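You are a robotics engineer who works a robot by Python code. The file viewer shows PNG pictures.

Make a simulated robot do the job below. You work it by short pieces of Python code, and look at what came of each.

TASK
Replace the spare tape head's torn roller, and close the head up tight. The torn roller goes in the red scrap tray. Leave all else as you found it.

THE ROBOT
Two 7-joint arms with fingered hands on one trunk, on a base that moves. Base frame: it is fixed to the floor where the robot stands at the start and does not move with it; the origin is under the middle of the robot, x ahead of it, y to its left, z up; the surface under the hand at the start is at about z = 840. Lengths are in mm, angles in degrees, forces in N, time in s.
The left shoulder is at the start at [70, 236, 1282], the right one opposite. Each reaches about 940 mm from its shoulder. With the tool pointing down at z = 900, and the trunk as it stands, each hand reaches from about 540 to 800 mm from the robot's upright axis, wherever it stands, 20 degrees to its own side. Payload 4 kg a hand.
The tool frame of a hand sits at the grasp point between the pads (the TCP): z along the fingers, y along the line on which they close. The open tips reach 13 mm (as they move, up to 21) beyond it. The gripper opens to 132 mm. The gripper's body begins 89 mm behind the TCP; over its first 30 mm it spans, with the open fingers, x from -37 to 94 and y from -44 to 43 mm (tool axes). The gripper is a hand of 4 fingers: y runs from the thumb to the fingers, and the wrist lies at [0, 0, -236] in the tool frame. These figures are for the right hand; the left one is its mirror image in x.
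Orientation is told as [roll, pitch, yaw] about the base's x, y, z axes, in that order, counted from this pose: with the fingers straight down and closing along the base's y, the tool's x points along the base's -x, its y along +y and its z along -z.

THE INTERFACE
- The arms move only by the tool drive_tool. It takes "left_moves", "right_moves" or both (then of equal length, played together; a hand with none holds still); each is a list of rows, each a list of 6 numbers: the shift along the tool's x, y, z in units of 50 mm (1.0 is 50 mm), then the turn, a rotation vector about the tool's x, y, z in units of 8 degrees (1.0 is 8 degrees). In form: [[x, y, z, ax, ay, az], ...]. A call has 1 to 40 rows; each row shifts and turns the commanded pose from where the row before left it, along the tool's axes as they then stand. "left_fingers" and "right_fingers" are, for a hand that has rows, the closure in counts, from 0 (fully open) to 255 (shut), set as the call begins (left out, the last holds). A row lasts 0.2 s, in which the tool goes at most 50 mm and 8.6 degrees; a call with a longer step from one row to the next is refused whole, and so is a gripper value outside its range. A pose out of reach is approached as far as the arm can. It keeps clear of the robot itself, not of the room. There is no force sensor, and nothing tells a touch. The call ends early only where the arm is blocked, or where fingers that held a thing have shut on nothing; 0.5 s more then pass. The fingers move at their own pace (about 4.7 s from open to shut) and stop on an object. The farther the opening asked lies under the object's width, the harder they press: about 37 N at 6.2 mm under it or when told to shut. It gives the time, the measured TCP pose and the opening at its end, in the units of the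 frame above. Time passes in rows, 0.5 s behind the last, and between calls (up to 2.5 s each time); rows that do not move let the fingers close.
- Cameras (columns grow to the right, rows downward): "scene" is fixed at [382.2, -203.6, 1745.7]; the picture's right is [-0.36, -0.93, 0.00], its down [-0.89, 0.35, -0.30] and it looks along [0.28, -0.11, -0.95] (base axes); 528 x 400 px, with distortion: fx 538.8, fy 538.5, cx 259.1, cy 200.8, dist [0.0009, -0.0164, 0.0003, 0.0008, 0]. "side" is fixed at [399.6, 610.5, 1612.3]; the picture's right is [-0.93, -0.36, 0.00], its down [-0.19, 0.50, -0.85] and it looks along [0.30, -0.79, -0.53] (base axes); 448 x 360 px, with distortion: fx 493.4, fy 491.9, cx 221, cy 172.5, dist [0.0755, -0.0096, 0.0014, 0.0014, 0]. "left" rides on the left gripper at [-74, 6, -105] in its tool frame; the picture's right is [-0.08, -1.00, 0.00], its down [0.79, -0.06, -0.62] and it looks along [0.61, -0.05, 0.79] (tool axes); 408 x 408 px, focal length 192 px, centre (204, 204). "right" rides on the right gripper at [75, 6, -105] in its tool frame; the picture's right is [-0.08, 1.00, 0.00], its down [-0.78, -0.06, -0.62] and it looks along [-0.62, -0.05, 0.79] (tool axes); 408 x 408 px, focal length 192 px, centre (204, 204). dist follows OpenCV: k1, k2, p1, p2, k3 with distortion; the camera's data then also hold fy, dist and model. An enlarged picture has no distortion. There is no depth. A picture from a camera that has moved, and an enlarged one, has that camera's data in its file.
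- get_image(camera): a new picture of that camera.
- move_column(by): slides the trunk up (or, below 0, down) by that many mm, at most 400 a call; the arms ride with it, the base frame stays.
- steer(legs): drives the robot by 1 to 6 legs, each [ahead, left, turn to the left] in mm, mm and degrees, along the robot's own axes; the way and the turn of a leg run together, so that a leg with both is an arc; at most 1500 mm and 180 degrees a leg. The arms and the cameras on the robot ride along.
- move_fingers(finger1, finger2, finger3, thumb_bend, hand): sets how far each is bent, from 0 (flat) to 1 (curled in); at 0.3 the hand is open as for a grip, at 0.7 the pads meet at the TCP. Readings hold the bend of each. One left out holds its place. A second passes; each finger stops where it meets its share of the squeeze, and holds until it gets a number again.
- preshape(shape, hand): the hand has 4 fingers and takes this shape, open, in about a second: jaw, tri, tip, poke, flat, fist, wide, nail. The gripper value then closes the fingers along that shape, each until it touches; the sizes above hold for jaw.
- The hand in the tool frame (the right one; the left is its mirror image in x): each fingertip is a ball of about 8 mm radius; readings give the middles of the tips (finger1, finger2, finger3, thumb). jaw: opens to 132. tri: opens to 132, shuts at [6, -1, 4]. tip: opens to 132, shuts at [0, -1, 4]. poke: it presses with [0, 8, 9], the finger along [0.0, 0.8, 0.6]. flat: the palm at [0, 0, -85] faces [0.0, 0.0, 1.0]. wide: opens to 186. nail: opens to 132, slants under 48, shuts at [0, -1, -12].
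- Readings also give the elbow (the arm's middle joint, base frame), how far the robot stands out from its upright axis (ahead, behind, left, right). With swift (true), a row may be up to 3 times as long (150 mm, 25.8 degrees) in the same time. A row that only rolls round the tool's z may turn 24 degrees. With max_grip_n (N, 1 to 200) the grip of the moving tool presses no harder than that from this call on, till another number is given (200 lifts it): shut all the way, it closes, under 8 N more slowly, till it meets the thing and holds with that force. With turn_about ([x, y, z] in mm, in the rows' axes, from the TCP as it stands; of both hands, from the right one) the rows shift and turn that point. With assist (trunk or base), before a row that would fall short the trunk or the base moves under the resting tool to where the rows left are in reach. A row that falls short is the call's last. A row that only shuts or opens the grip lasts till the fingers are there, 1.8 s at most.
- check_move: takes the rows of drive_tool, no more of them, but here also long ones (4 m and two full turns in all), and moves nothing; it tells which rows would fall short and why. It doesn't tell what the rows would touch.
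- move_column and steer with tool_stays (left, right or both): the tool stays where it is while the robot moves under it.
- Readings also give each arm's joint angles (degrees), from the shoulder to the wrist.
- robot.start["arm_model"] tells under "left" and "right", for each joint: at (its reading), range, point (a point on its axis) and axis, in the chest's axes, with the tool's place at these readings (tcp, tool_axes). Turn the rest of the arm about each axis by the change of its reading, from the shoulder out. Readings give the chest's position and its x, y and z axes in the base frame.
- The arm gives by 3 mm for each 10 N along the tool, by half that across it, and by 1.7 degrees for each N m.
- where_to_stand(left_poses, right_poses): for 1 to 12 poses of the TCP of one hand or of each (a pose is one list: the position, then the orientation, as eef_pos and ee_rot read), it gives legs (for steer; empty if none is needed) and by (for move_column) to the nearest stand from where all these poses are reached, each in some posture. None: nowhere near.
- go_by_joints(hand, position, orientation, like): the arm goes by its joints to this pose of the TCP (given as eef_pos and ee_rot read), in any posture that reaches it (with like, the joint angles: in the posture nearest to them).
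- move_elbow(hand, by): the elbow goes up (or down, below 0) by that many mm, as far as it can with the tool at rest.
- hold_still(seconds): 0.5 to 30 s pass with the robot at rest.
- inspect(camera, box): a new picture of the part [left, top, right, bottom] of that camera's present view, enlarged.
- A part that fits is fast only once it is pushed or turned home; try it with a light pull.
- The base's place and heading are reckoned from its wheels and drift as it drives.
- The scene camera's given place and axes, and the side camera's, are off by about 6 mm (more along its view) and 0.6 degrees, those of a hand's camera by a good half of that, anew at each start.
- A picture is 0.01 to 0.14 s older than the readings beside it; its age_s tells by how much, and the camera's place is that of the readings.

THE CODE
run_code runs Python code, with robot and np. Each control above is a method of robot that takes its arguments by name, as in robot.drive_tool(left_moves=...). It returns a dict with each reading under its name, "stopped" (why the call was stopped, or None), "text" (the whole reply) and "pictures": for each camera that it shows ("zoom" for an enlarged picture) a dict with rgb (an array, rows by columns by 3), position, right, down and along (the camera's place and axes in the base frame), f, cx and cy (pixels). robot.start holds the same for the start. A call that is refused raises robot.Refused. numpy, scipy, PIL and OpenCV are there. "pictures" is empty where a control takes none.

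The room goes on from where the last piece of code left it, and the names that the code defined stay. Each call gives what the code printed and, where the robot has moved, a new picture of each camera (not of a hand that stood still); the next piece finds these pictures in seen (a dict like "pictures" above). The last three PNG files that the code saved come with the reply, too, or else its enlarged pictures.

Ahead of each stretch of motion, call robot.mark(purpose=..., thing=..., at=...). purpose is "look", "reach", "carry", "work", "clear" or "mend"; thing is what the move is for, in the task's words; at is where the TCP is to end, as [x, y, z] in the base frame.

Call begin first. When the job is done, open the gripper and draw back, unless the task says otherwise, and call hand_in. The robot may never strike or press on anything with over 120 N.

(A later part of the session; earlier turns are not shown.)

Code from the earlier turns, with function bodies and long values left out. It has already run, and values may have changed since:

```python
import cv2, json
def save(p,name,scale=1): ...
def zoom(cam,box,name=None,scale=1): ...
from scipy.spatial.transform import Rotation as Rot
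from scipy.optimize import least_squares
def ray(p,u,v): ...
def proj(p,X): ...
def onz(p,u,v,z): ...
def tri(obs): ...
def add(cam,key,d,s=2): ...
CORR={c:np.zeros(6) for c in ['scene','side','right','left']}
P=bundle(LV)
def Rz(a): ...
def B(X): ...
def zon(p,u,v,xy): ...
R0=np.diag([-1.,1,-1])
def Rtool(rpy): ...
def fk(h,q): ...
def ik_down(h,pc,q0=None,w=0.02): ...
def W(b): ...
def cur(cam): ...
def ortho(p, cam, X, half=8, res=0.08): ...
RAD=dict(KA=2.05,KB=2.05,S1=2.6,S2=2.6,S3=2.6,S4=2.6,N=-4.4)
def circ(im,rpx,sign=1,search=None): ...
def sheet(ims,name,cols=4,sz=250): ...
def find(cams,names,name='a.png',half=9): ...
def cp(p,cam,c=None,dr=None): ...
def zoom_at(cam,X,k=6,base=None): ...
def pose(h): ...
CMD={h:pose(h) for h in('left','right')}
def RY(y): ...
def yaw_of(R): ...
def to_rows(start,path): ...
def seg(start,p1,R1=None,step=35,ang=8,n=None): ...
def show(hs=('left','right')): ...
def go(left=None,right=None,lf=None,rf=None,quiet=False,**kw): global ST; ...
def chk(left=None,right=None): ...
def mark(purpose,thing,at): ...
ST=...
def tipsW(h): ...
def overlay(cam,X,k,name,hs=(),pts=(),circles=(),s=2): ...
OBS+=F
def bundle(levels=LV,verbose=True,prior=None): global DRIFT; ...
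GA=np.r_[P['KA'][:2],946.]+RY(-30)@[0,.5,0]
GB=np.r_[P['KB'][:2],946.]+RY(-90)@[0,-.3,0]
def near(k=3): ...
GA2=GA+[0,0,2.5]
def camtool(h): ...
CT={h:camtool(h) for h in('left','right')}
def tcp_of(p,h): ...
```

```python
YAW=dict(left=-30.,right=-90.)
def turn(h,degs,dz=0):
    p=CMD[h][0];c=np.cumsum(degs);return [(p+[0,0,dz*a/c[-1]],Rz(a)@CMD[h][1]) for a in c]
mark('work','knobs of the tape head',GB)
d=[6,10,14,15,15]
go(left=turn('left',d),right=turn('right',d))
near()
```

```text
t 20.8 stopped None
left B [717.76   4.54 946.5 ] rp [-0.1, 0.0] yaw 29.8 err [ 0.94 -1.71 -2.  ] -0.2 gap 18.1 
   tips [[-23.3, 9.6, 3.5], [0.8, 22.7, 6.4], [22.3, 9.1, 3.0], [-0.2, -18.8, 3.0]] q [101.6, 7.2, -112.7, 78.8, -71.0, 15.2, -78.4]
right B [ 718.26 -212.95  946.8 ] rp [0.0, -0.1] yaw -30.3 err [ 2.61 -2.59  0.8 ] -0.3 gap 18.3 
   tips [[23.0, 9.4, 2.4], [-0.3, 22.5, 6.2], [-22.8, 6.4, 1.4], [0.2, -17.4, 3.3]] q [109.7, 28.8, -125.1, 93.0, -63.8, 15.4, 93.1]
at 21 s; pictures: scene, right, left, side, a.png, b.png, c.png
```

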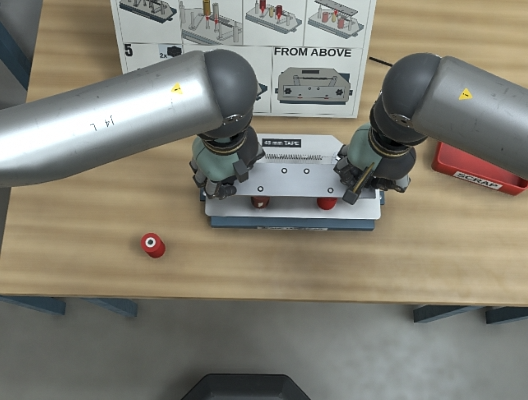

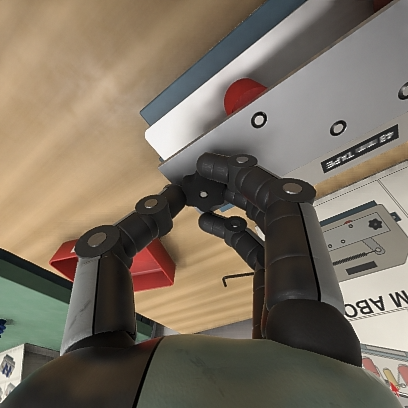

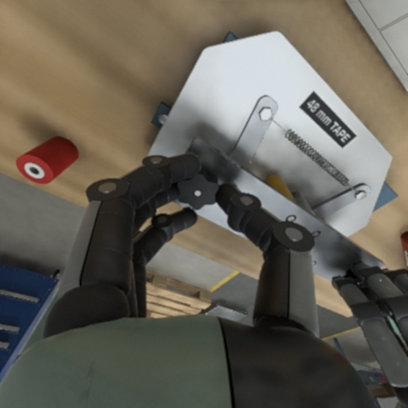

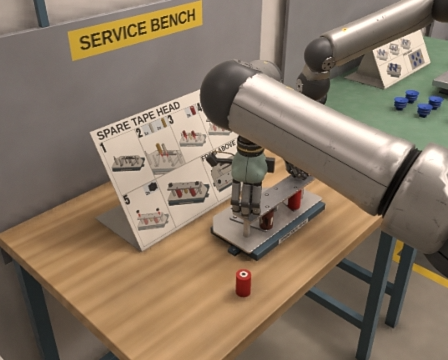

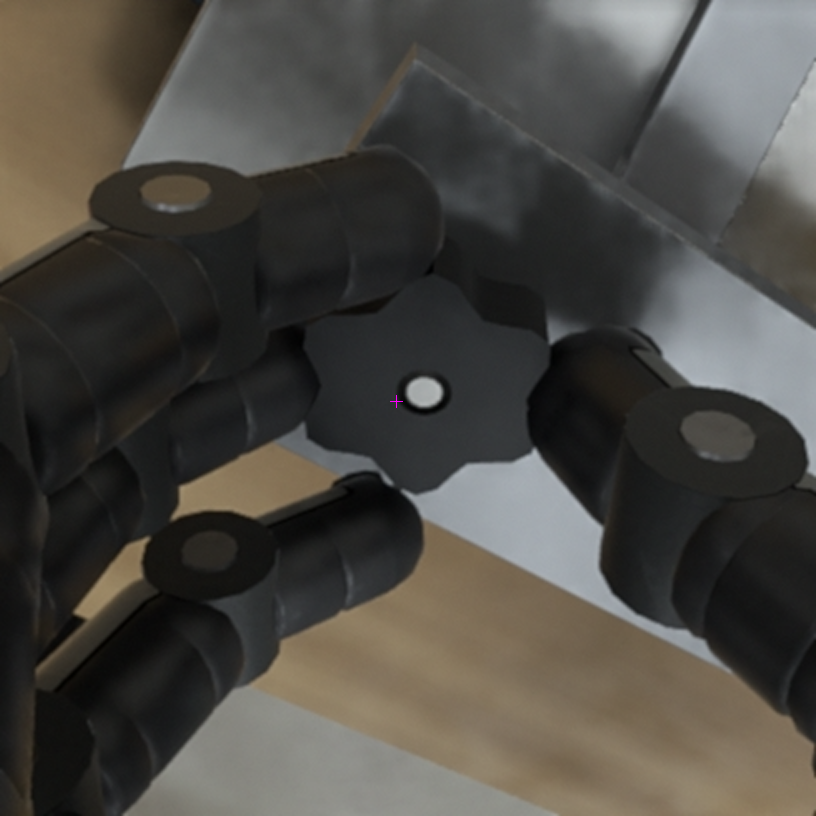

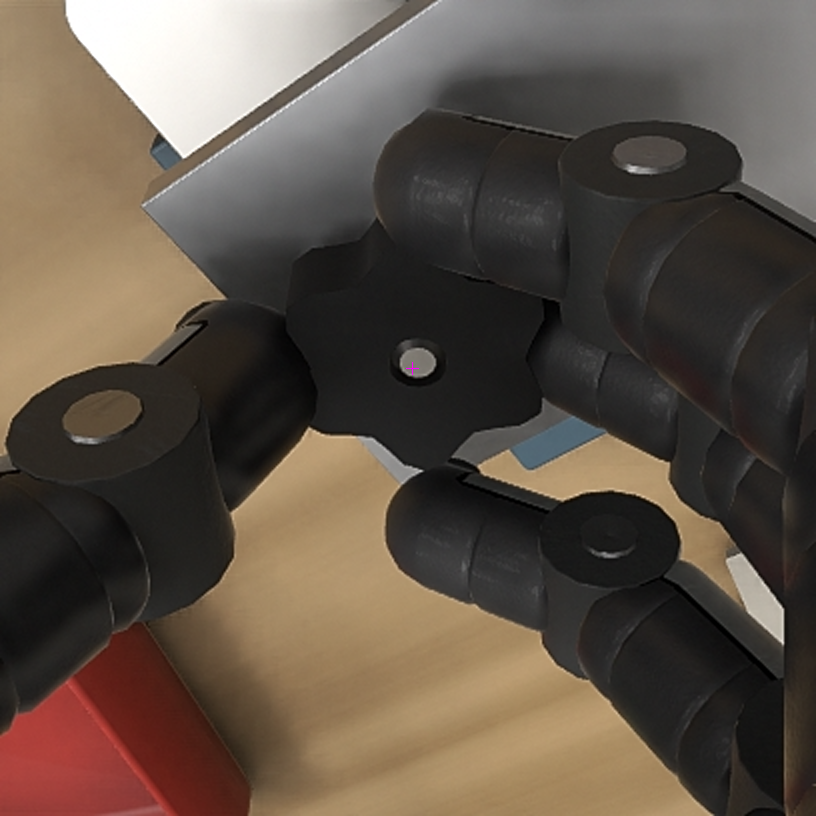

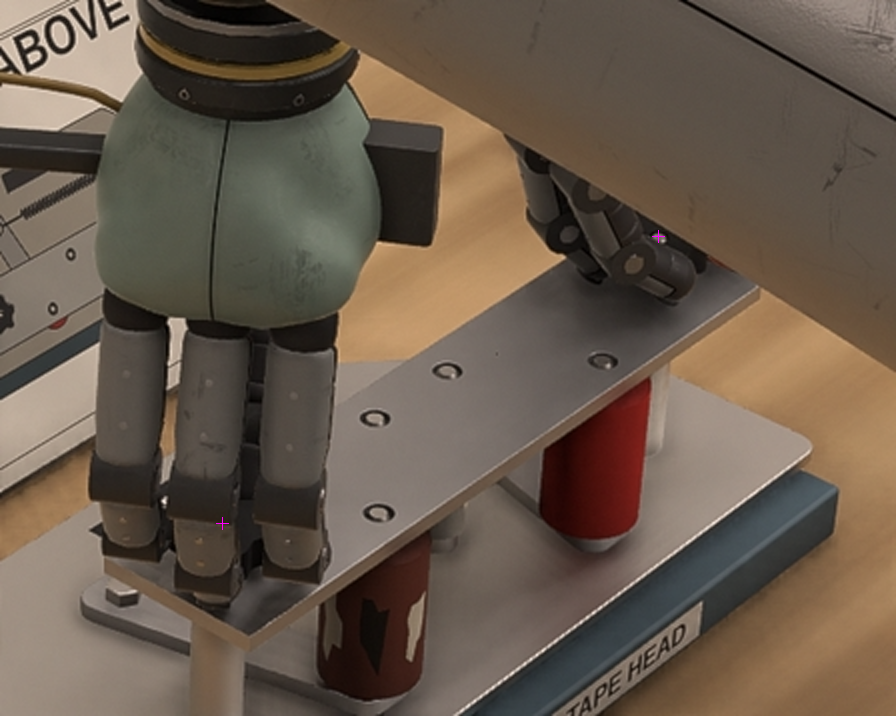

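```python
d=[15]+[23.5]*9+[13.5]
go(left=turn('left',d),right=turn('right',d))
near(4)
```

```text
t 23.5 stopped None
left B [716.44   8.54 948.8 ] rp [0.2, 0.0] yaw -90.2 err [-0.39  2.29  0.3 ] -0.1 gap 18.3 
   tips [[-23.3, 9.6, 3.5], [0.8, 22.7, 6.4], [22.3, 9.1, 3.0], [-0.2, -18.8, 3.0]] q [99.6, 8.0, -109.5, 78.0, -74.1, 12.7, 160.0]
right B [ 712.37 -206.84  948.7 ] rp [-0.2, 0.0] yaw -150.0 err [-3.27  3.52  2.7 ] -0.0 gap 18.7 
   tips [[23.0, 9.4, 2.4], [-1.1, 21.3, 6.6], [-23.1, 7.4, 2.3], [0.9, -18.8, 2.7]] q [112.1, 27.1, -129.3, 93.8, -59.8, 17.6, -145.3]
at 23 s; pictures: scene, right, left, side, a.png, b.png, c.png
```

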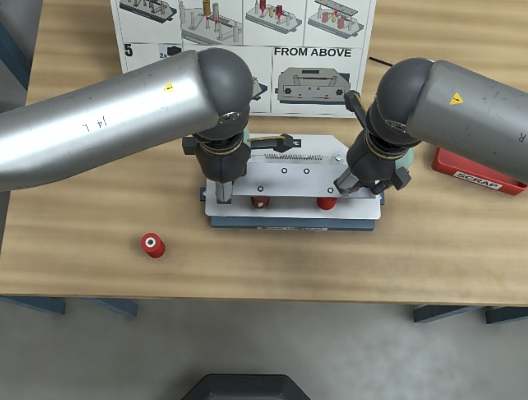

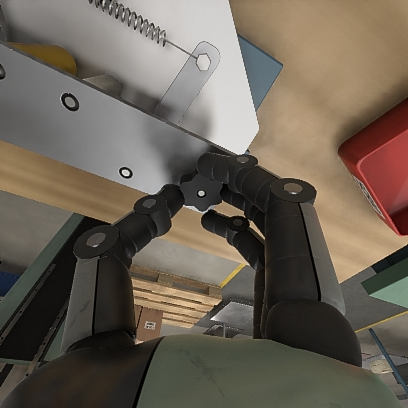

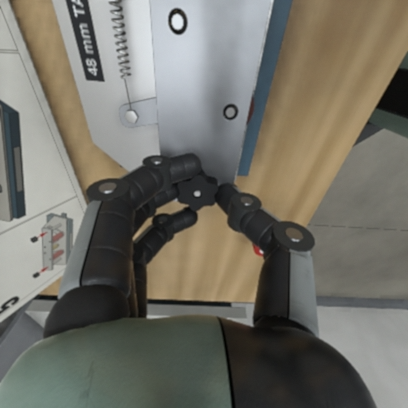

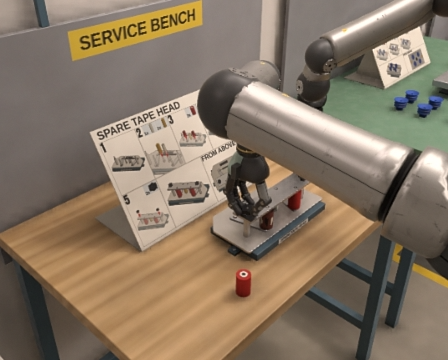

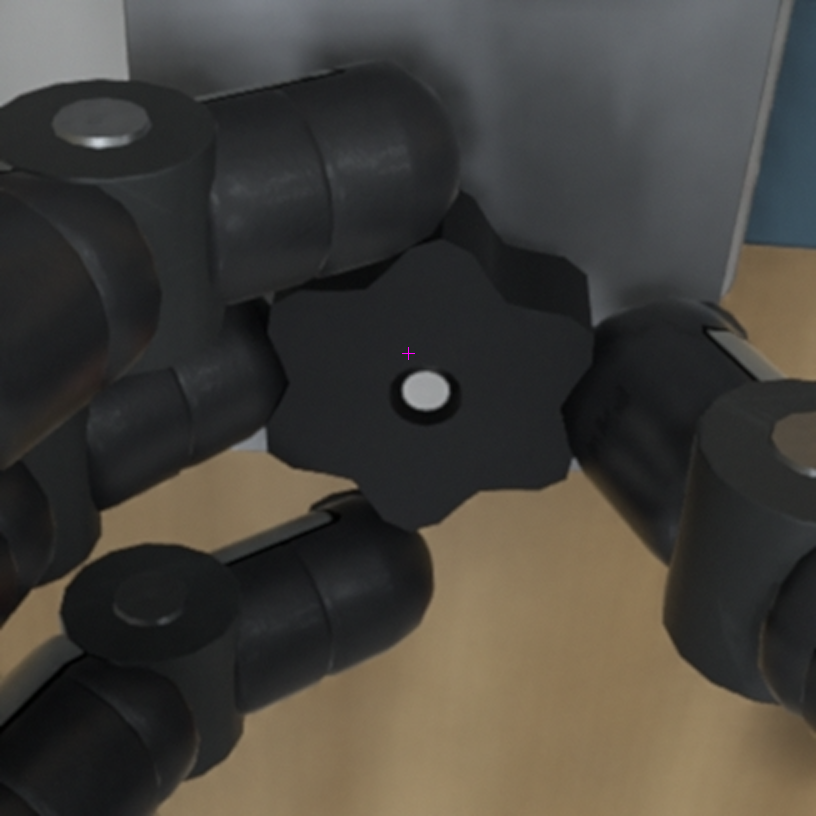

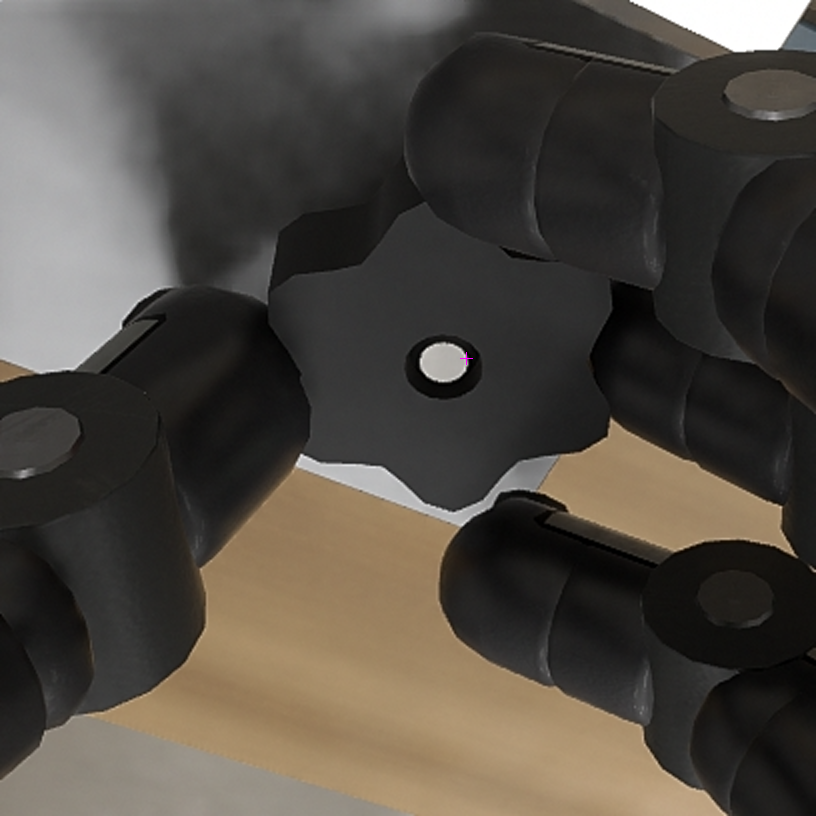

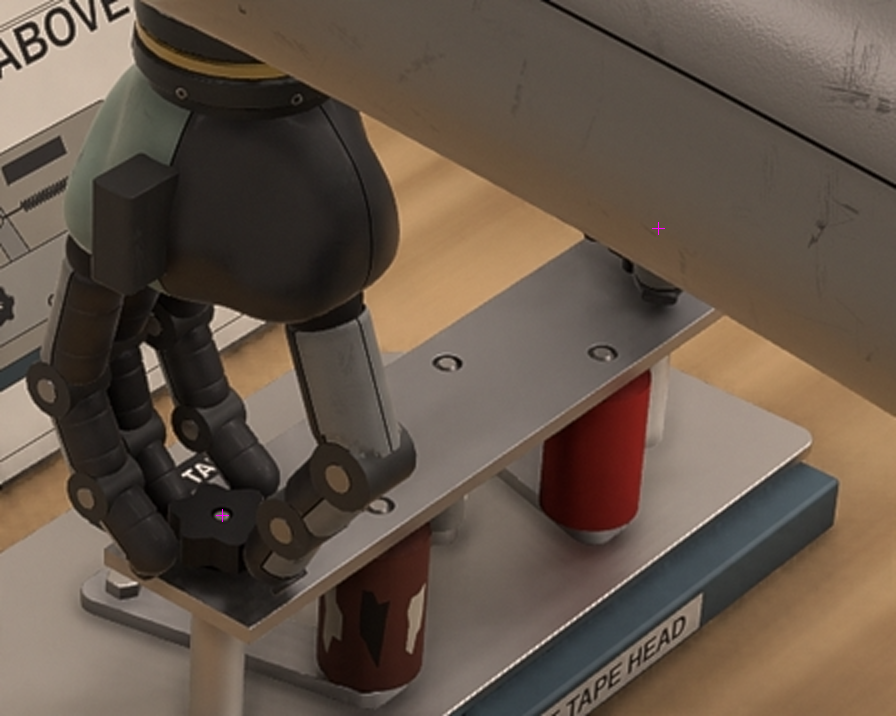

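```python
def rise(h,n,name=None,guess=1.0):
    # height of the knob's bore rim over the stud tip, from the hand camera
    p=zoom_at(h,P[n],6);q=cp(p,h);im,pts=ortho(p,h,P[n],9,0.05)
    j,i,s=circ(im,2.05/.05,1);g=np.clip(im.astype(float)*(90/max(1,np.median(im))),0,110).astype(np.uint8)
    y,x=np.mgrid[:len(g),:len(g)];g[np.hypot(x-j,y-i)<2.25/.05]=int(np.percentile(g,3))
    j2,i2,s2=circ(g,3.3/.05,-1);d=pts[i2,j2]-pts[i,j];v=pts[i,j]-q['position']
    hgt=(d[:2]@v[:2])/(v[:2]@v[:2])*-v[2]
    im=np.clip(im.astype(float)*2,0,255).astype(np.uint8);cv2.circle(im,(int(j),int(i)),41,(0,255,0),1);cv2.circle(im,(int(j2),int(i2)),66,(0,255,0),1)
    return hgt,im
a,ia=rise('left','KA');b,ib=rise('right','KB');print('rise',a,b);sheet([ia,ib],'b.png',2,360)
mark('reach','knobs of the tape head',GB+[0,0,2])
up=lambda h,z:(np.r_[CMD[h][0][:2],z],CMD[h][1])
go(left=[CMD['left']]*4+[up('left',953),up('left',959)],right=[CMD['right']]*4+[up('right',952),up('right',959)],lf=160,rf=160)
robot.preshape(shape='tip',hand='left');ST=robot.preshape(shape='tip',hand='right');show()
F=find(['left','right'],['KA','KB','S1','S2','S3','S4'])
```

```text
rise 0.7777727970473673 0.7986908025613658
t 26.4 stopped None
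left B [716.79   6.63 957.2 ] rp [0.0, -0.1] yaw -90.2 err [-0.03  0.38 -1.8 ] -0.2 gap 49.4 
   tips [[-22.5, 32.5, 4.9], [0.2, 33.2, 5.4], [22.7, 30.9, 4.8], [-0.4, -34.2, 2.5]] q [100.4, 8.2, -108.7, 78.5, -74.9, 13.2, 160.2]
right B [ 714.4  -211.73  959.4 ] rp [-0.2, 0.0] yaw -150.0 err [-1.25 -1.37  0.4 ] -0.0 gap 48.9 
   tips [[22.9, 31.5, 5.2], [-0.2, 32.8, 5.5], [-23.3, 32.2, 5.5], [0.3, -34.3, 2.8]] q [113.5, 27.6, -129.1, 94.2, -60.9, 18.6, -145.5]
t 28.2 stopped None
left B [717.03   6.84 957.1 ] rp [0.0, -0.1] yaw -90.2 err [ 0.21  0.59 -1.9 ] -0.2 gap 131.4 
   tips [[-23.2, 102.3, -11.3], [0.3, 72.9, 5.4], [23.5, 103.3, -11.8], [-0.1, -76.3, 3.0]] q [100.4, 8.2, -108.7, 78.5, -74.9, 13.2, 160.2]
right B [ 716.21 -211.42  959.2 ] rp [-0.2, 0.0] yaw -150.2 err [ 0.57 -1.06  0.2 ] -0.1 gap 132.0 
   tips [[23.2, 94.7, -7.2], [-0.2, 73.7, 5.4], [-22.9, 95.7, -6.7], [-0.7, -72.8, 5.5]] q [113.5, 27.5, -129.1, 94.1, -60.9, 18.6, -145.5]
0 left KA off [-3.21  2.43] 93
1 left S1 off [-3.33  2.25] 57
2 left S3 off [-3.21  2.07] 147
3 right KB off [-0.33  1.17] 153
4 right S2 off [-0.33  1.05] 48
5 right S3 off [-0.33  0.99] 45
6 right S4 off [-0.33  1.05] 54
at 28 s; pictures: scene, right, left, side, b.png, a.png
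```

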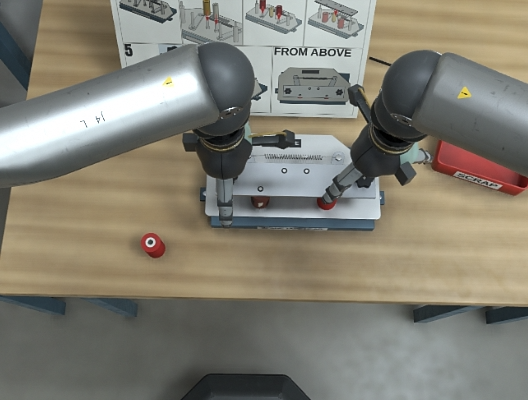

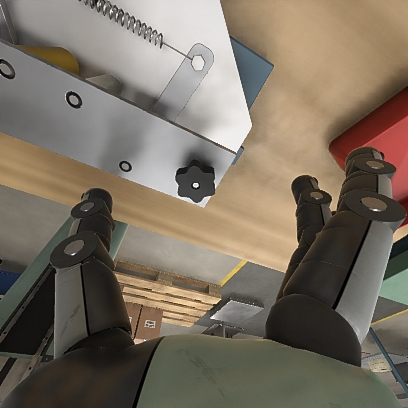

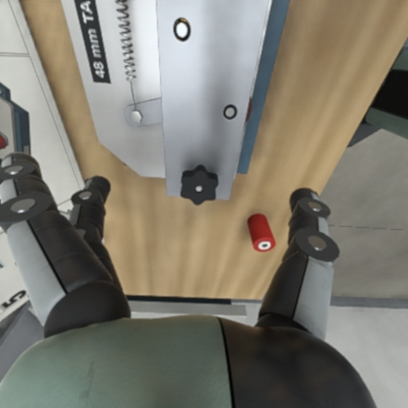

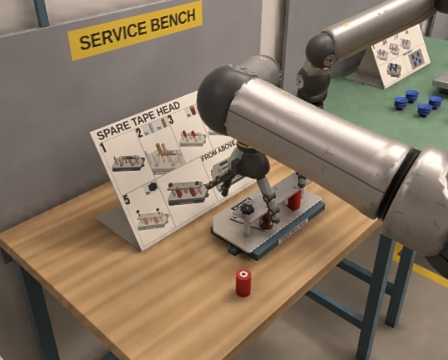

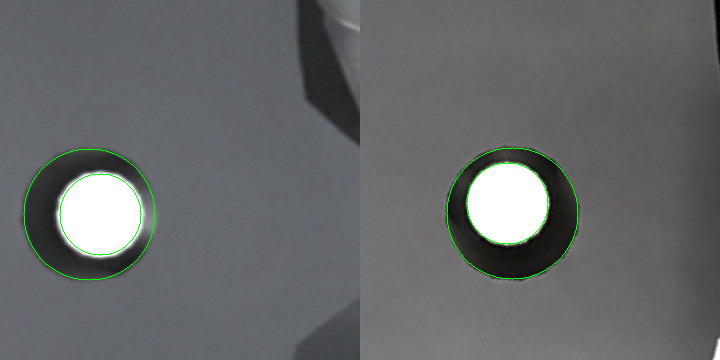

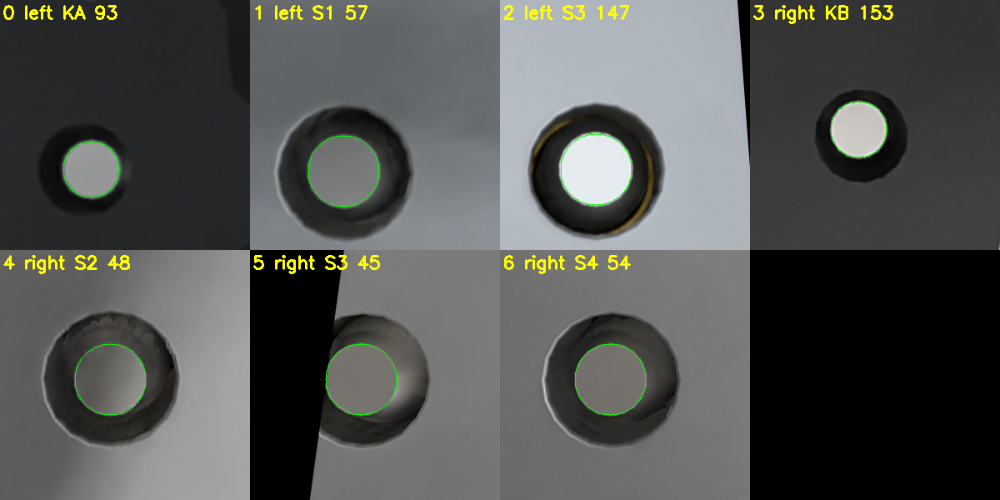

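```python
def tag(F):
    for o in F:
        if o[0] in CMD: o[1]['cmd']=(CMD[o[0]][0].copy(),CMD[o[0]][1].copy())
    return F
OBS+=tag([F[i] for i in (0,1,2,3,4,6)])
d=[-15]+[-24]*5+[-15];d=np.array(d)*0.999
go(left=turn('left',d),right=turn('right',d),lf=175,rf=175)
F=find(['left','right'],['KA','KB','S1','S2','S3','S4'])
```

```text
t 30.1 stopped None
left B [716.58   6.11 957.5 ] rp [0.0, -0.3] yaw 120.0 err [-0.25 -0.14 -1.5 ] -0.1 gap 49.1 
   tips [[-23.2, 102.3, -11.3], [0.0, 30.5, 5.8], [23.5, 103.3, -11.8], [0.3, -38.2, 3.6]] q [112.3, 2.6, -128.4, 83.0, -55.5, 26.2, 20.9]
right B [ 715.12 -209.81  959.3 ] rp [0.1, -0.1] yaw 60.1 err [-0.53  0.55  0.3 ] -0.1 gap 49.5 
   tips [[23.1, 102.2, -11.5], [-0.2, 30.1, 5.8], [-22.9, 102.4, -11.8], [0.0, -38.1, 3.4]] q [105.2, 31.5, -115.1, 91.8, -72.3, 12.3, -0.4]
0 left KA off [5.43 3.21] 93
1 left KB off [4.35 0.93] 0
2 left S1 off [5.25 3.21] 68
3 left S2 off [-8.97 -6.27] 8
4 left S3 off [5.31 3.15] 38
5 left S4 off [5.25 3.21] 21
6 right KA off [ 0.21 -8.97] 1
7 right KB off [2.31 1.95] 70
8 right S1 off [ 8.31 -8.67] 1
9 right S2 off [2.43 1.71] 35
10 right S3 off [2.37 1.53] 24
11 right S4 off [2.37 1.71] 30
at 30 s; pictures: scene, right, left, side, a.png
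```

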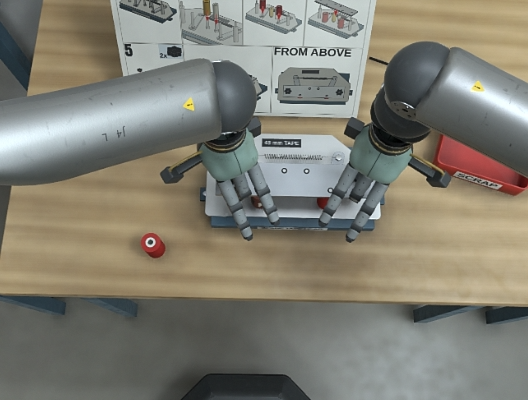

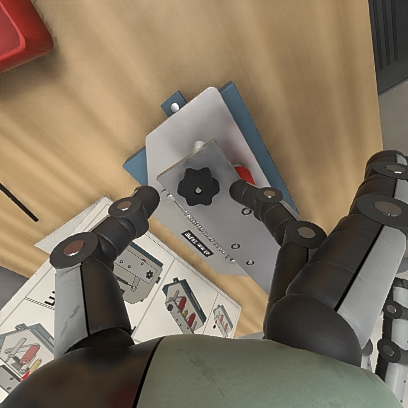

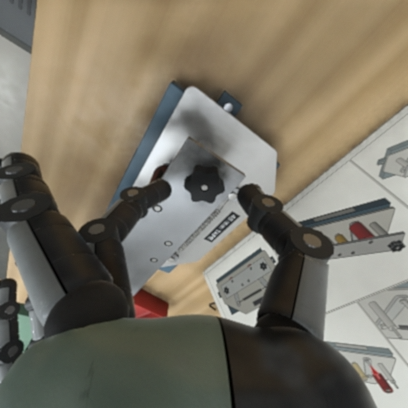

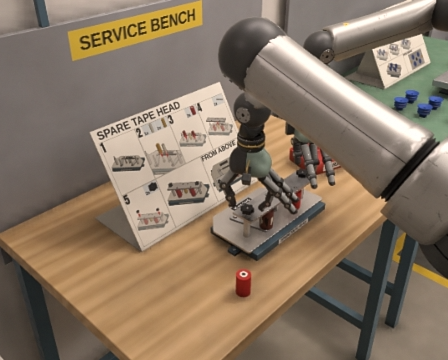

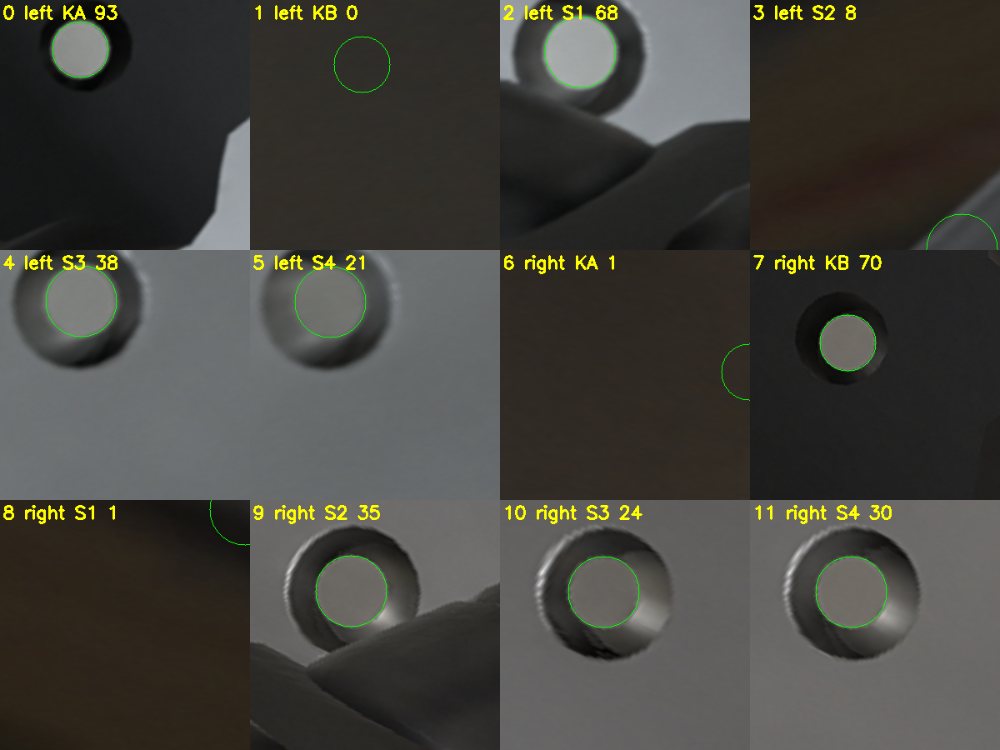

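```python
OBS+=tag([F[i] for i in (0,2,4,5,7,9,10,11)])
SV=np.array([1.,1.,1.,.12,.12,.12])
bundle(verbose=2)
CT['left']=(np.array([-74.,6,-105]),CT['left'][1]);CT['right']=(np.array([75.,6,-105]),CT['right'][1])
def pnp(obs,srot=0.15):
    cam=obs[0][0]
    def r(c):
        out=list(c[3:]/srot)+list(c[:3]/5)
        for _,p,n,u,v in obs:
            q=cp(p,cam,CORR[cam]+c);d=np.linalg.norm(P[n]-q['position']);out+=list((proj(q,P[n])-[u,v])*d/q['f']/.08)
        return out
    s=least_squares(r,np.zeros(6));return s.x
groups={}
for o in OBS:
    if o[0] in CMD and not o[1].get('old'): groups.setdefault((o[0],)+tuple(np.round(o[1]['position'],1)),[]).append(o)
for k,g in groups.items():
    c=pnp(g);t,R=tcp_of(g[0][1],k[0]);print(k[0],len(g),'read',B(t),'yaw',round(yaw_of(R),1),'true-read',B(g[0][1]['_M']@c[:3]),c[3:])
```

```text
chi2 54.5 125 drift [-3.48  2.1  -0.26] views 11
scene [-1.    1.43 -2.38 -0.27  0.28 -0.1 ] [2.22 2.43 2.21 0.16 0.14 0.12]
side [-0.4   1.47 -6.15  0.23  0.14  0.16] [2.35 2.05 3.23 0.09 0.11 0.11]
right [ 3.12 -2.35 -1.79 -0.06 -0.   -0.02] [0.58 1.08 1.35 0.1  0.1  0.09]
left [ 2.2  -1.69 -7.32 -0.17  0.03  0.15] [0.53 1.08 1.34 0.11 0.1  0.1 ]
KA [ 666.34 -266.86  944.39] [717.74   7.83 944.39] [0.45 0.48 1.69]
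KB [ 582.64 -466.57  944.41] [ 716.66 -208.71  944.41] [0.42 0.44 1.69]
N [ 623.06 -113.15  889.95] [619.05 133.36 889.95] [0.62 0.77 1.74]
S1 [ 630.49 -308.33  929.38] [700.45 -44.2  929.38] [0.41 0.42 1.7 ]
S2 [ 587.05 -411.88  929.38] [ 699.84 -156.48  929.38] [0.39 0.39 1.7 ]
S3 [ 645.32 -355.86  929.38] [732.31 -82.45 929.38] [0.39 0.39 1.7 ]
S4 [ 631.38 -389.14  929.4 ] [ 732.14 -118.54  929.4 ] [0.39 0.39 1.7 ]
worst [(23, 'right', 'PBR', 2.1), (8, 'scene', 'PBR', 1.6), (22, 'right', 'PFR', 1.1), (12, 'side', 'S1', 1.1)]
left [ 623.7 -325.1 1131. ] [ 1.06 -0.04 -0.7  -0.02  0.02  0.08]
left [ 640.  -337.9 1062.1] [-1.15 -0.14  0.29 -0.   -0.03 -0.03]
left [ 648.9 -194.9 1063.4] [-0.97 -0.67 -0.29 -0.01 -0.03 -0.03]
left [ 714.9 -319.  1116. ] [ 0.59  0.06  0.57 -0.03  0.01 -0.  ]
left [ 716.8 -322.4 1074.3] [ 1.06  0.33 -0.55 -0.    0.04  0.05]
right [ 292.3 -653.4 1182.6] [-0.04  0.14  0.04 -0.01 -0.01  0.01]
right [ 374.8 -477.3 1183.9] [-0.27 -0.1   0.23 -0.05 -0.07 -0.06]
right [ 517.5 -508.7 1063.1] [ 0.51 -0.2  -0.3   0.02  0.03  0.01]
right [ 539.1 -404.2 1163.8] [ 1.4   0.57  0.19 -0.03  0.04  0.09]
right [ 615.5 -402.2 1076. ] [-0.22 -0.83 -0.18  0.03  0.03 -0.05]
right [ 655.2 -466.1 1062.7] [-0.54 -0.22 -0.14  0.01 -0.02 -0.01]
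right 1 read [ 594.62 -498.   1077.55] yaw 0.2 true-read [ 0.23 -0.08  0.1 ] [-0. -0.  0.]
left 7 read [ 626.09  -68.52 1026.36] yaw 0.1 true-read [ 0.64 -1.    0.51] [-0.04  0.02  0.08]
left 5 read [ 715.24    9.67 1011.04] yaw -29.9 true-read [-0.58 -0.4  -0.42] [-0.05  0.   -0.  ]
right 5 read [ 714.9  -209.85 1058.79] yaw -29.6 true-read [1.46 1.04 0.33] [-0.01 -0.02  0.06]
left 4 read [718.01   7.41 969.57] yaw -29.9 true-read [-0.4  -1.1   0.68] [-0.01  0.    0.04]
right 3 read [ 715.99 -211.77  971.1 ] yaw -90.0 true-read [-0.19  0.85 -0.4 ] [ 0.01  0.05 -0.06]
left 3 read [714.39   6.25 957.21] yaw -90.2 true-read [ 1.23  0.14 -0.33] [-0.01  0.   -0.01]
right 3 read [ 715.21 -212.81  957.92] yaw -150.0 true-read [-0.01  0.64 -0.01] [ 0.01 -0.01 -0.  ]
left 4 read [716.88   7.37 958.16] yaw 120.2 true-read [-1.29  0.04 -0.3 ] [-0.05 -0.01 -0.03]
right 4 read [ 715.45 -210.27  958.37] yaw 60.1 true-read [-0.64 -0.    0.28] [0.05 0.02 0.01]
at 30 s; pictures: none, as the robot has not moved
```

```python
CA=W([718.9,7.2,948.5]);CB=W([717.3,-207.8,947.6])   # commands that centre the pinch on a seated knob
C=dict(left=CA,right=CB);Y0=dict(left=-30,right=-90);KN=dict(left='KA',right='KB')
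d=np.array([-15]+[-23.9]*5)
paths={}
for h in C:
    t=turn(h,d);paths[h]=t+seg(t[-1],C[h]+[0,0,.8],RY(Y0[h]),n=2)
mark('reach','knobs of the tape head',CB+[0,0,.8])
go(**paths)
go(left=[CMD['left']],right=[CMD['right']],lf=230,rf=230,max_grip_n=20)
near(4)
```

```text
t 32.4 stopped None
left B [720.46   7.17 948.1 ] rp [-0.1, -0.1] yaw -30.1 err [ 1.56 -0.03 -1.2 ] -0.1 gap 42.5 
   tips [[-22.6, 101.1, -11.6], [0.8, 28.2, 4.8], [23.3, 102.4, -12.0], [-0.4, -30.8, 2.9]] q [111.3, 2.6, -129.1, 82.3, -54.4, 25.6, -129.5]
right B [ 715.52 -207.38  948.6 ] rp [0.2, 0.2] yaw -90.1 err [-1.78  0.42  0.2 ] -0.1 gap 42.8 
   tips [[23.3, 103.2, -11.8], [0.5, 29.1, 4.8], [-23.6, 102.0, -12.8], [0.7, -31.6, 2.7]] q [103.0, 31.5, -113.6, 91.2, -72.6, 10.4, 149.2]
t 34.4 stopped None
left B [719.97   7.83 946.5 ] rp [0.0, 0.0] yaw -29.9 err [ 1.07  0.63 -2.8 ] 0.1 gap 25.8 
   tips [[-22.6, 86.3, 1.5], [0.1, 19.2, 4.9], [22.3, 79.8, 2.8], [-0.4, -22.6, 3.3]] q [111.3, 2.5, -129.1, 82.3, -54.5, 25.6, -129.4]
right B [ 715.55 -208.77  947.8 ] rp [0.1, 0.3] yaw -90.0 err [-1.75 -0.97 -0.6 ] -0.1 gap 26.3 
   tips [[22.8, 80.0, 3.1], [-0.3, 19.7, 4.1], [-23.1, 85.4, 1.1], [0.3, -21.4, 3.2]] q [103.0, 31.6, -113.6, 91.3, -72.6, 10.4, 149.2]
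at 34 s; pictures: scene, right, left, side, a.png, b.png, c.png
```

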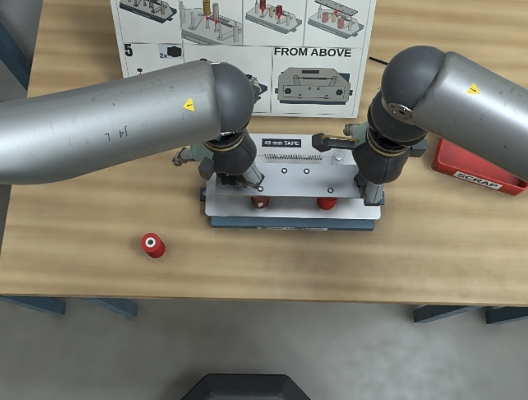

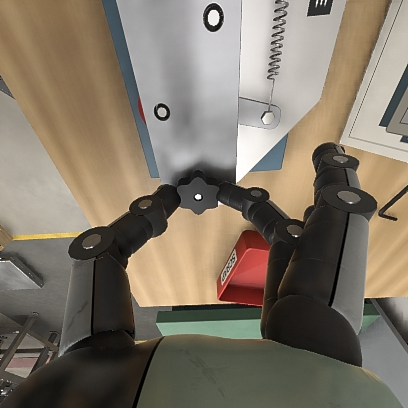

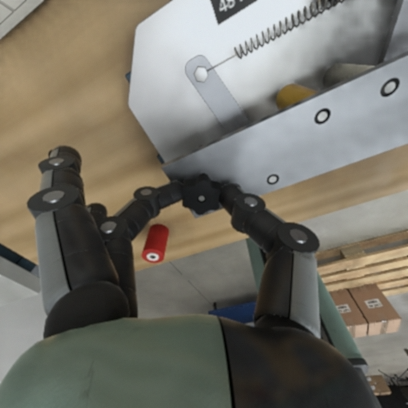

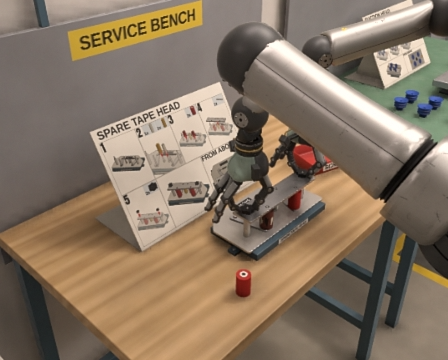

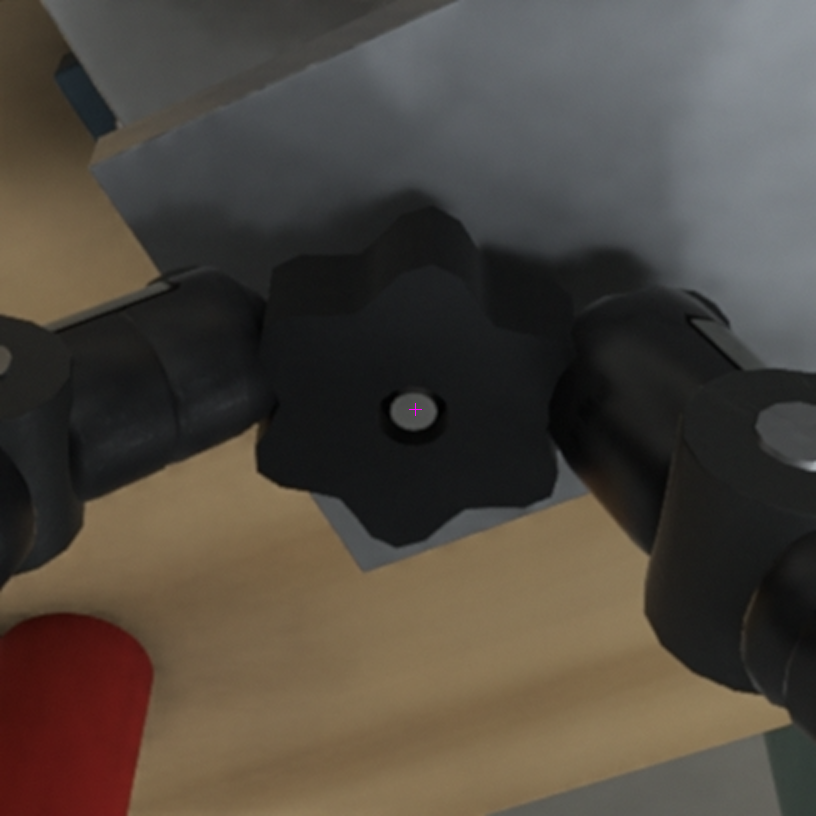

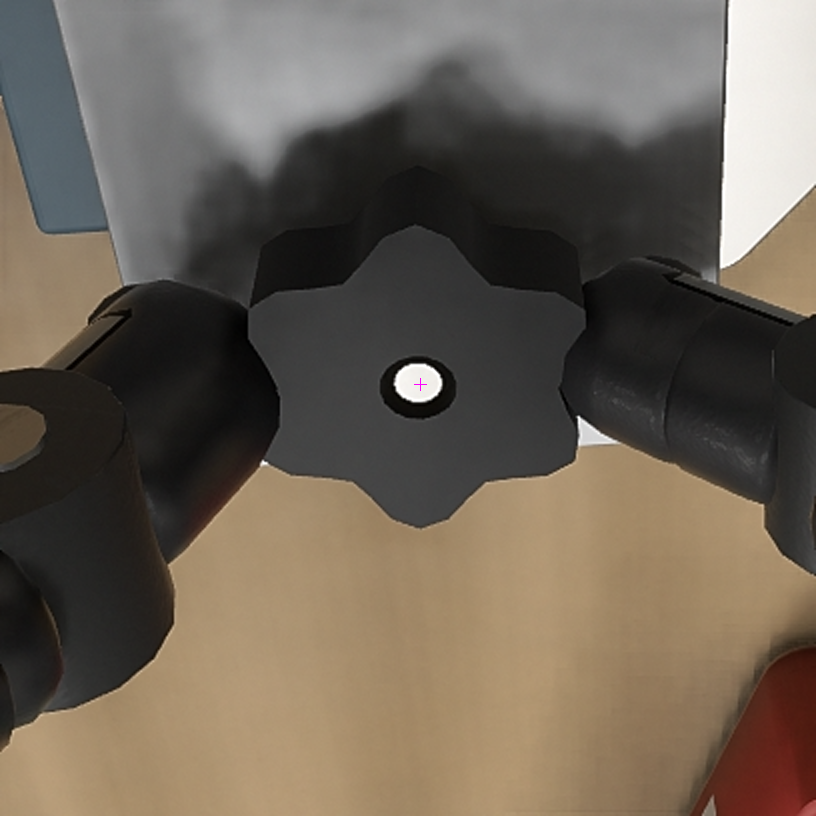

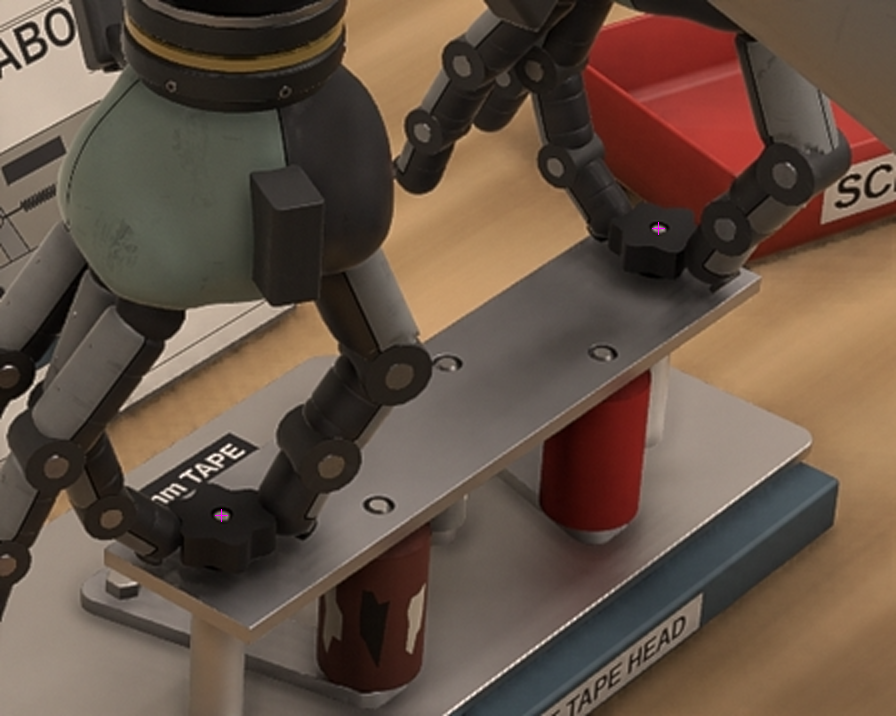

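```python
D292=np.array([13.]+[23.9]*11+[16.1])
def stroke(sign,zs,hs=('left','right'),**kw):
    paths={}
    for h in hs:
        t=turn(h,sign*D292);paths[h]=t+[(C[h]+[0,0,zs[h] if isinstance(zs,dict) else zs],Rz(8*sign)@t[-1][1])]
    return go(**paths,**kw)
def rises(name='b.png'):
    a,ia=rise('left','KA');b,ib=rise('right','KB');print('rise',round(a,2),round(b,2));sheet([ia,ib],name,2,360);return a,b
mark('work','knobs of the tape head',CB+[0,0,4])
stroke(1,4.2)
rises()
```

```text
t 37.7 stopped None
left B [719.37   6.94 949.2 ] rp [-0.2, 0.1] yaw -89.9 err [ 0.47 -0.26 -3.5 ] 0.0 gap 24.8 
   tips [[-23.0, 77.7, 3.7], [0.1, 19.2, 4.9], [22.8, 77.1, 3.7], [-0.4, -22.6, 3.3]] q [98.7, 8.0, -107.8, 77.0, -75.7, 12.0, 159.2]
right B [ 716.06 -207.37  949.3 ] rp [-0.1, -0.1] yaw -150.0 err [-1.24  0.43 -2.5 ] -0.1 gap 26.0 
   tips [[22.5, 77.7, 4.6], [0.3, 19.0, 4.9], [-23.0, 79.3, 3.0], [0.3, -21.4, 3.2]] q [111.0, 27.6, -126.8, 93.1, -62.3, 16.9, -146.3]
rise 1.6 1.65
at 38 s; pictures: scene, right, left, side, b.png
```

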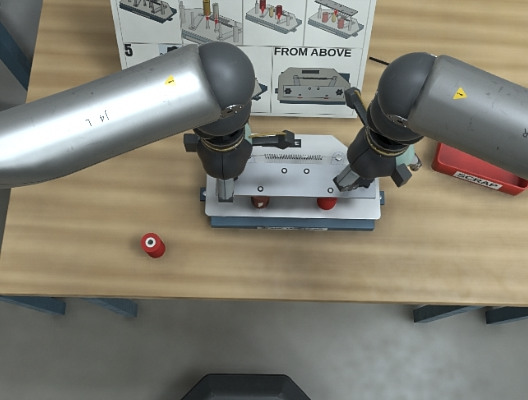

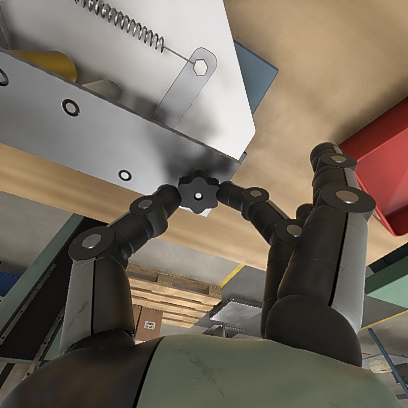

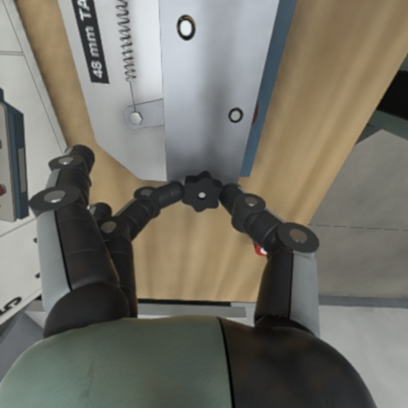

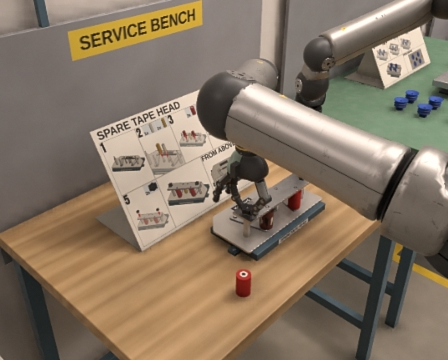

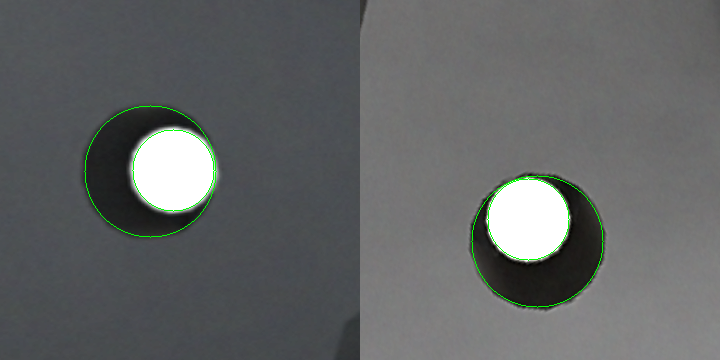

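```python
REF=dict(left=['S1','S3'],right=['S2','S4'])
def feat(cam,n,base=None,half=7):
    p=zoom_at(cam,P[n],6,base)
    if p is None: return None
    im,pts=ortho(p,cam,P[n],half,0.06);j,i,s=circ(im,abs(RAD[n])/.06,np.sign(RAD[n]));u,v=proj(cp(p,cam),pts[i,j])
    return (cam,p,n,u,v),pts[i,j]-P[n],s
def rise(h,n,guess=0):
    base=cur(h);fs=[feat(h,r,base) for r in REF[h]];off=[f[1] for f in fs if f and f[2]>20][0]
    X=P[n]+off+[0,0,guess];p=zoom_at(h,X,6,base);q=cp(p,h);im,pts=ortho(p,h,X,9,0.05)
    m=np.median(im);g=im.astype(float)*(90/max(1,m));br=cv2.dilate((g.mean(2)>125).astype(np.uint8),np.ones((9,9),np.uint8))>0
    g[br]=60;g=np.clip(g,0,110).astype(np.uint8)
    j2,i2,s2=circ(g,3.3/.05,-1);d=pts[i2,j2]-X;v=X-q['position']
    hgt=guess+(d[:2]@v[:2])/(v[:2]@v[:2])*-v[2]
    im=np.clip(im.astype(float)*(110/m),0,255).astype(np.uint8);cv2.circle(im,(int(j2),int(i2)),66,(0,255,0),1)
    return hgt,im
def rises(g,name='b.png'):
    a,ia=rise('left','KA',g);b,ib=rise('right','KB',g);print('expected',round(g,2),'rise',round(a,2),round(b,2));sheet([ia,ib],name,2,300);return a,b
def stroke(sign,zs,f=None,hs=('left','right'),**kw):
    paths={}
    for h in hs:
        t=turn(h,sign*D292);paths[h]=([CMD[h]] if f else [])+t+[(C[h]+[0,0,zs[h] if isinstance(zs,dict) else zs],Rz(8*sign)@t[-1][1])]
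    if f: kw.update({h[0]+'f':f for h in hs})
    return go(**paths,**kw)
NS=2
def unscrew():
    global NS
    mark('work','knobs of the tape head',CB+[0,0,(NS+1)*.833+2.5])
    stroke(-1,NS*.833+.4,172,quiet=True);NS+=1
    stroke(1,NS*.833+2.8,222)
    return rises(NS*.833)
unscrew()
```

```text
t 46.4 stopped None
left B [719.14   7.49 950.4 ] rp [-0.2, 0.0] yaw -89.9 err [ 0.24  0.29 -3.4 ] 0.0 gap 25.2 
   tips [[-23.2, 78.5, 4.9], [0.3, 18.8, 5.4], [23.0, 78.1, 3.8], [0.4, -21.6, 2.9]] q [98.7, 8.1, -107.5, 77.1, -76.0, 11.9, 159.1]
right B [ 715.94 -208.39  951.8 ] rp [-0.1, -0.4] yaw -150.0 err [-1.36 -0.59 -1.1 ] 0.0 gap 24.2 
   tips [[23.0, 76.9, 3.8], [0.1, 18.7, 5.1], [-23.5, 78.3, 2.4], [-0.2, -20.8, 3.4]] q [112.0, 26.9, -128.4, 93.1, -61.4, 18.0, -145.8]
expected 2.5 rise 2.6 2.28
at 46 s; pictures: scene, side, b.png
```

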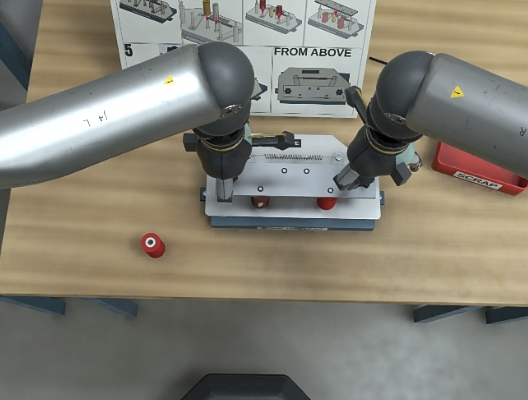

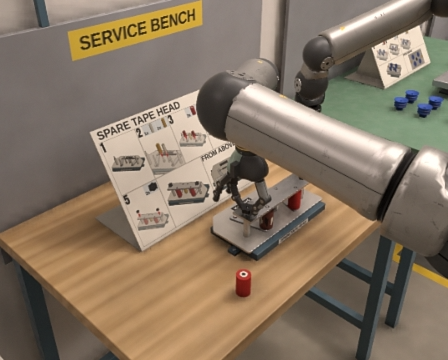

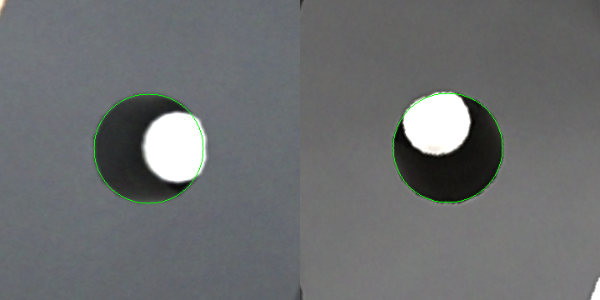

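```python
for i in range(3):
    a,b=unscrew()
    if max(abs(a-NS*.833),abs(b-NS*.833))>0.7: break
near(4)
```

```text
t 54.9 stopped None
left B [718.44   8.39 950.3 ] rp [-0.1, 0.0] yaw -89.9 err [-0.46  1.19 -4.33] 0.0 gap 27.1 
   tips [[-23.3, 77.7, 4.1], [0.0, 19.5, 4.0], [22.7, 77.9, 3.3], [0.3, -20.7, 2.7]] q [99.1, 8.1, -108.0, 77.2, -75.6, 12.3, 159.2]
right B [ 716.29 -207.92  952.3 ] rp [-0.1, -0.3] yaw -150.2 err [-1.01 -0.12 -1.43] -0.2 gap 26.5 
   tips [[23.0, 79.3, 3.4], [0.2, 19.0, 3.0], [-22.9, 78.0, 4.4], [-0.5, -21.8, 2.9]] q [112.7, 26.8, -129.3, 93.2, -60.4, 18.6, -145.5]
expected 3.33 rise 3.41 3.38
t 63.6 stopped None
left B [719.46   8.81 953.9 ] rp [-0.2, -0.1] yaw -89.7 err [ 0.56  1.61 -1.57] 0.2 gap 26.8 
   tips [[-22.8, 80.8, 3.4], [-0.1, 18.1, 3.8], [23.2, 77.9, 2.9], [0.4, -20.9, 2.8]] q [100.1, 8.0, -108.7, 77.4, -75.1, 13.5, 159.6]
right B [ 716.59 -208.13  955.2 ] rp [0.1, -0.1] yaw -149.9 err [-0.71 -0.33  0.63] 0.1 gap 23.3 
   tips [[23.1, 89.0, -2.2], [0.4, 19.0, 5.9], [-23.5, 88.0, 0.2], [-0.3, -21.2, 2.6]] q [113.6, 26.6, -129.8, 93.8, -60.1, 18.8, -145.1]
expected 4.17 rise 8.8 7.05
at 64 s; pictures: scene, right, left, side, a.png, b.png, c.png
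```

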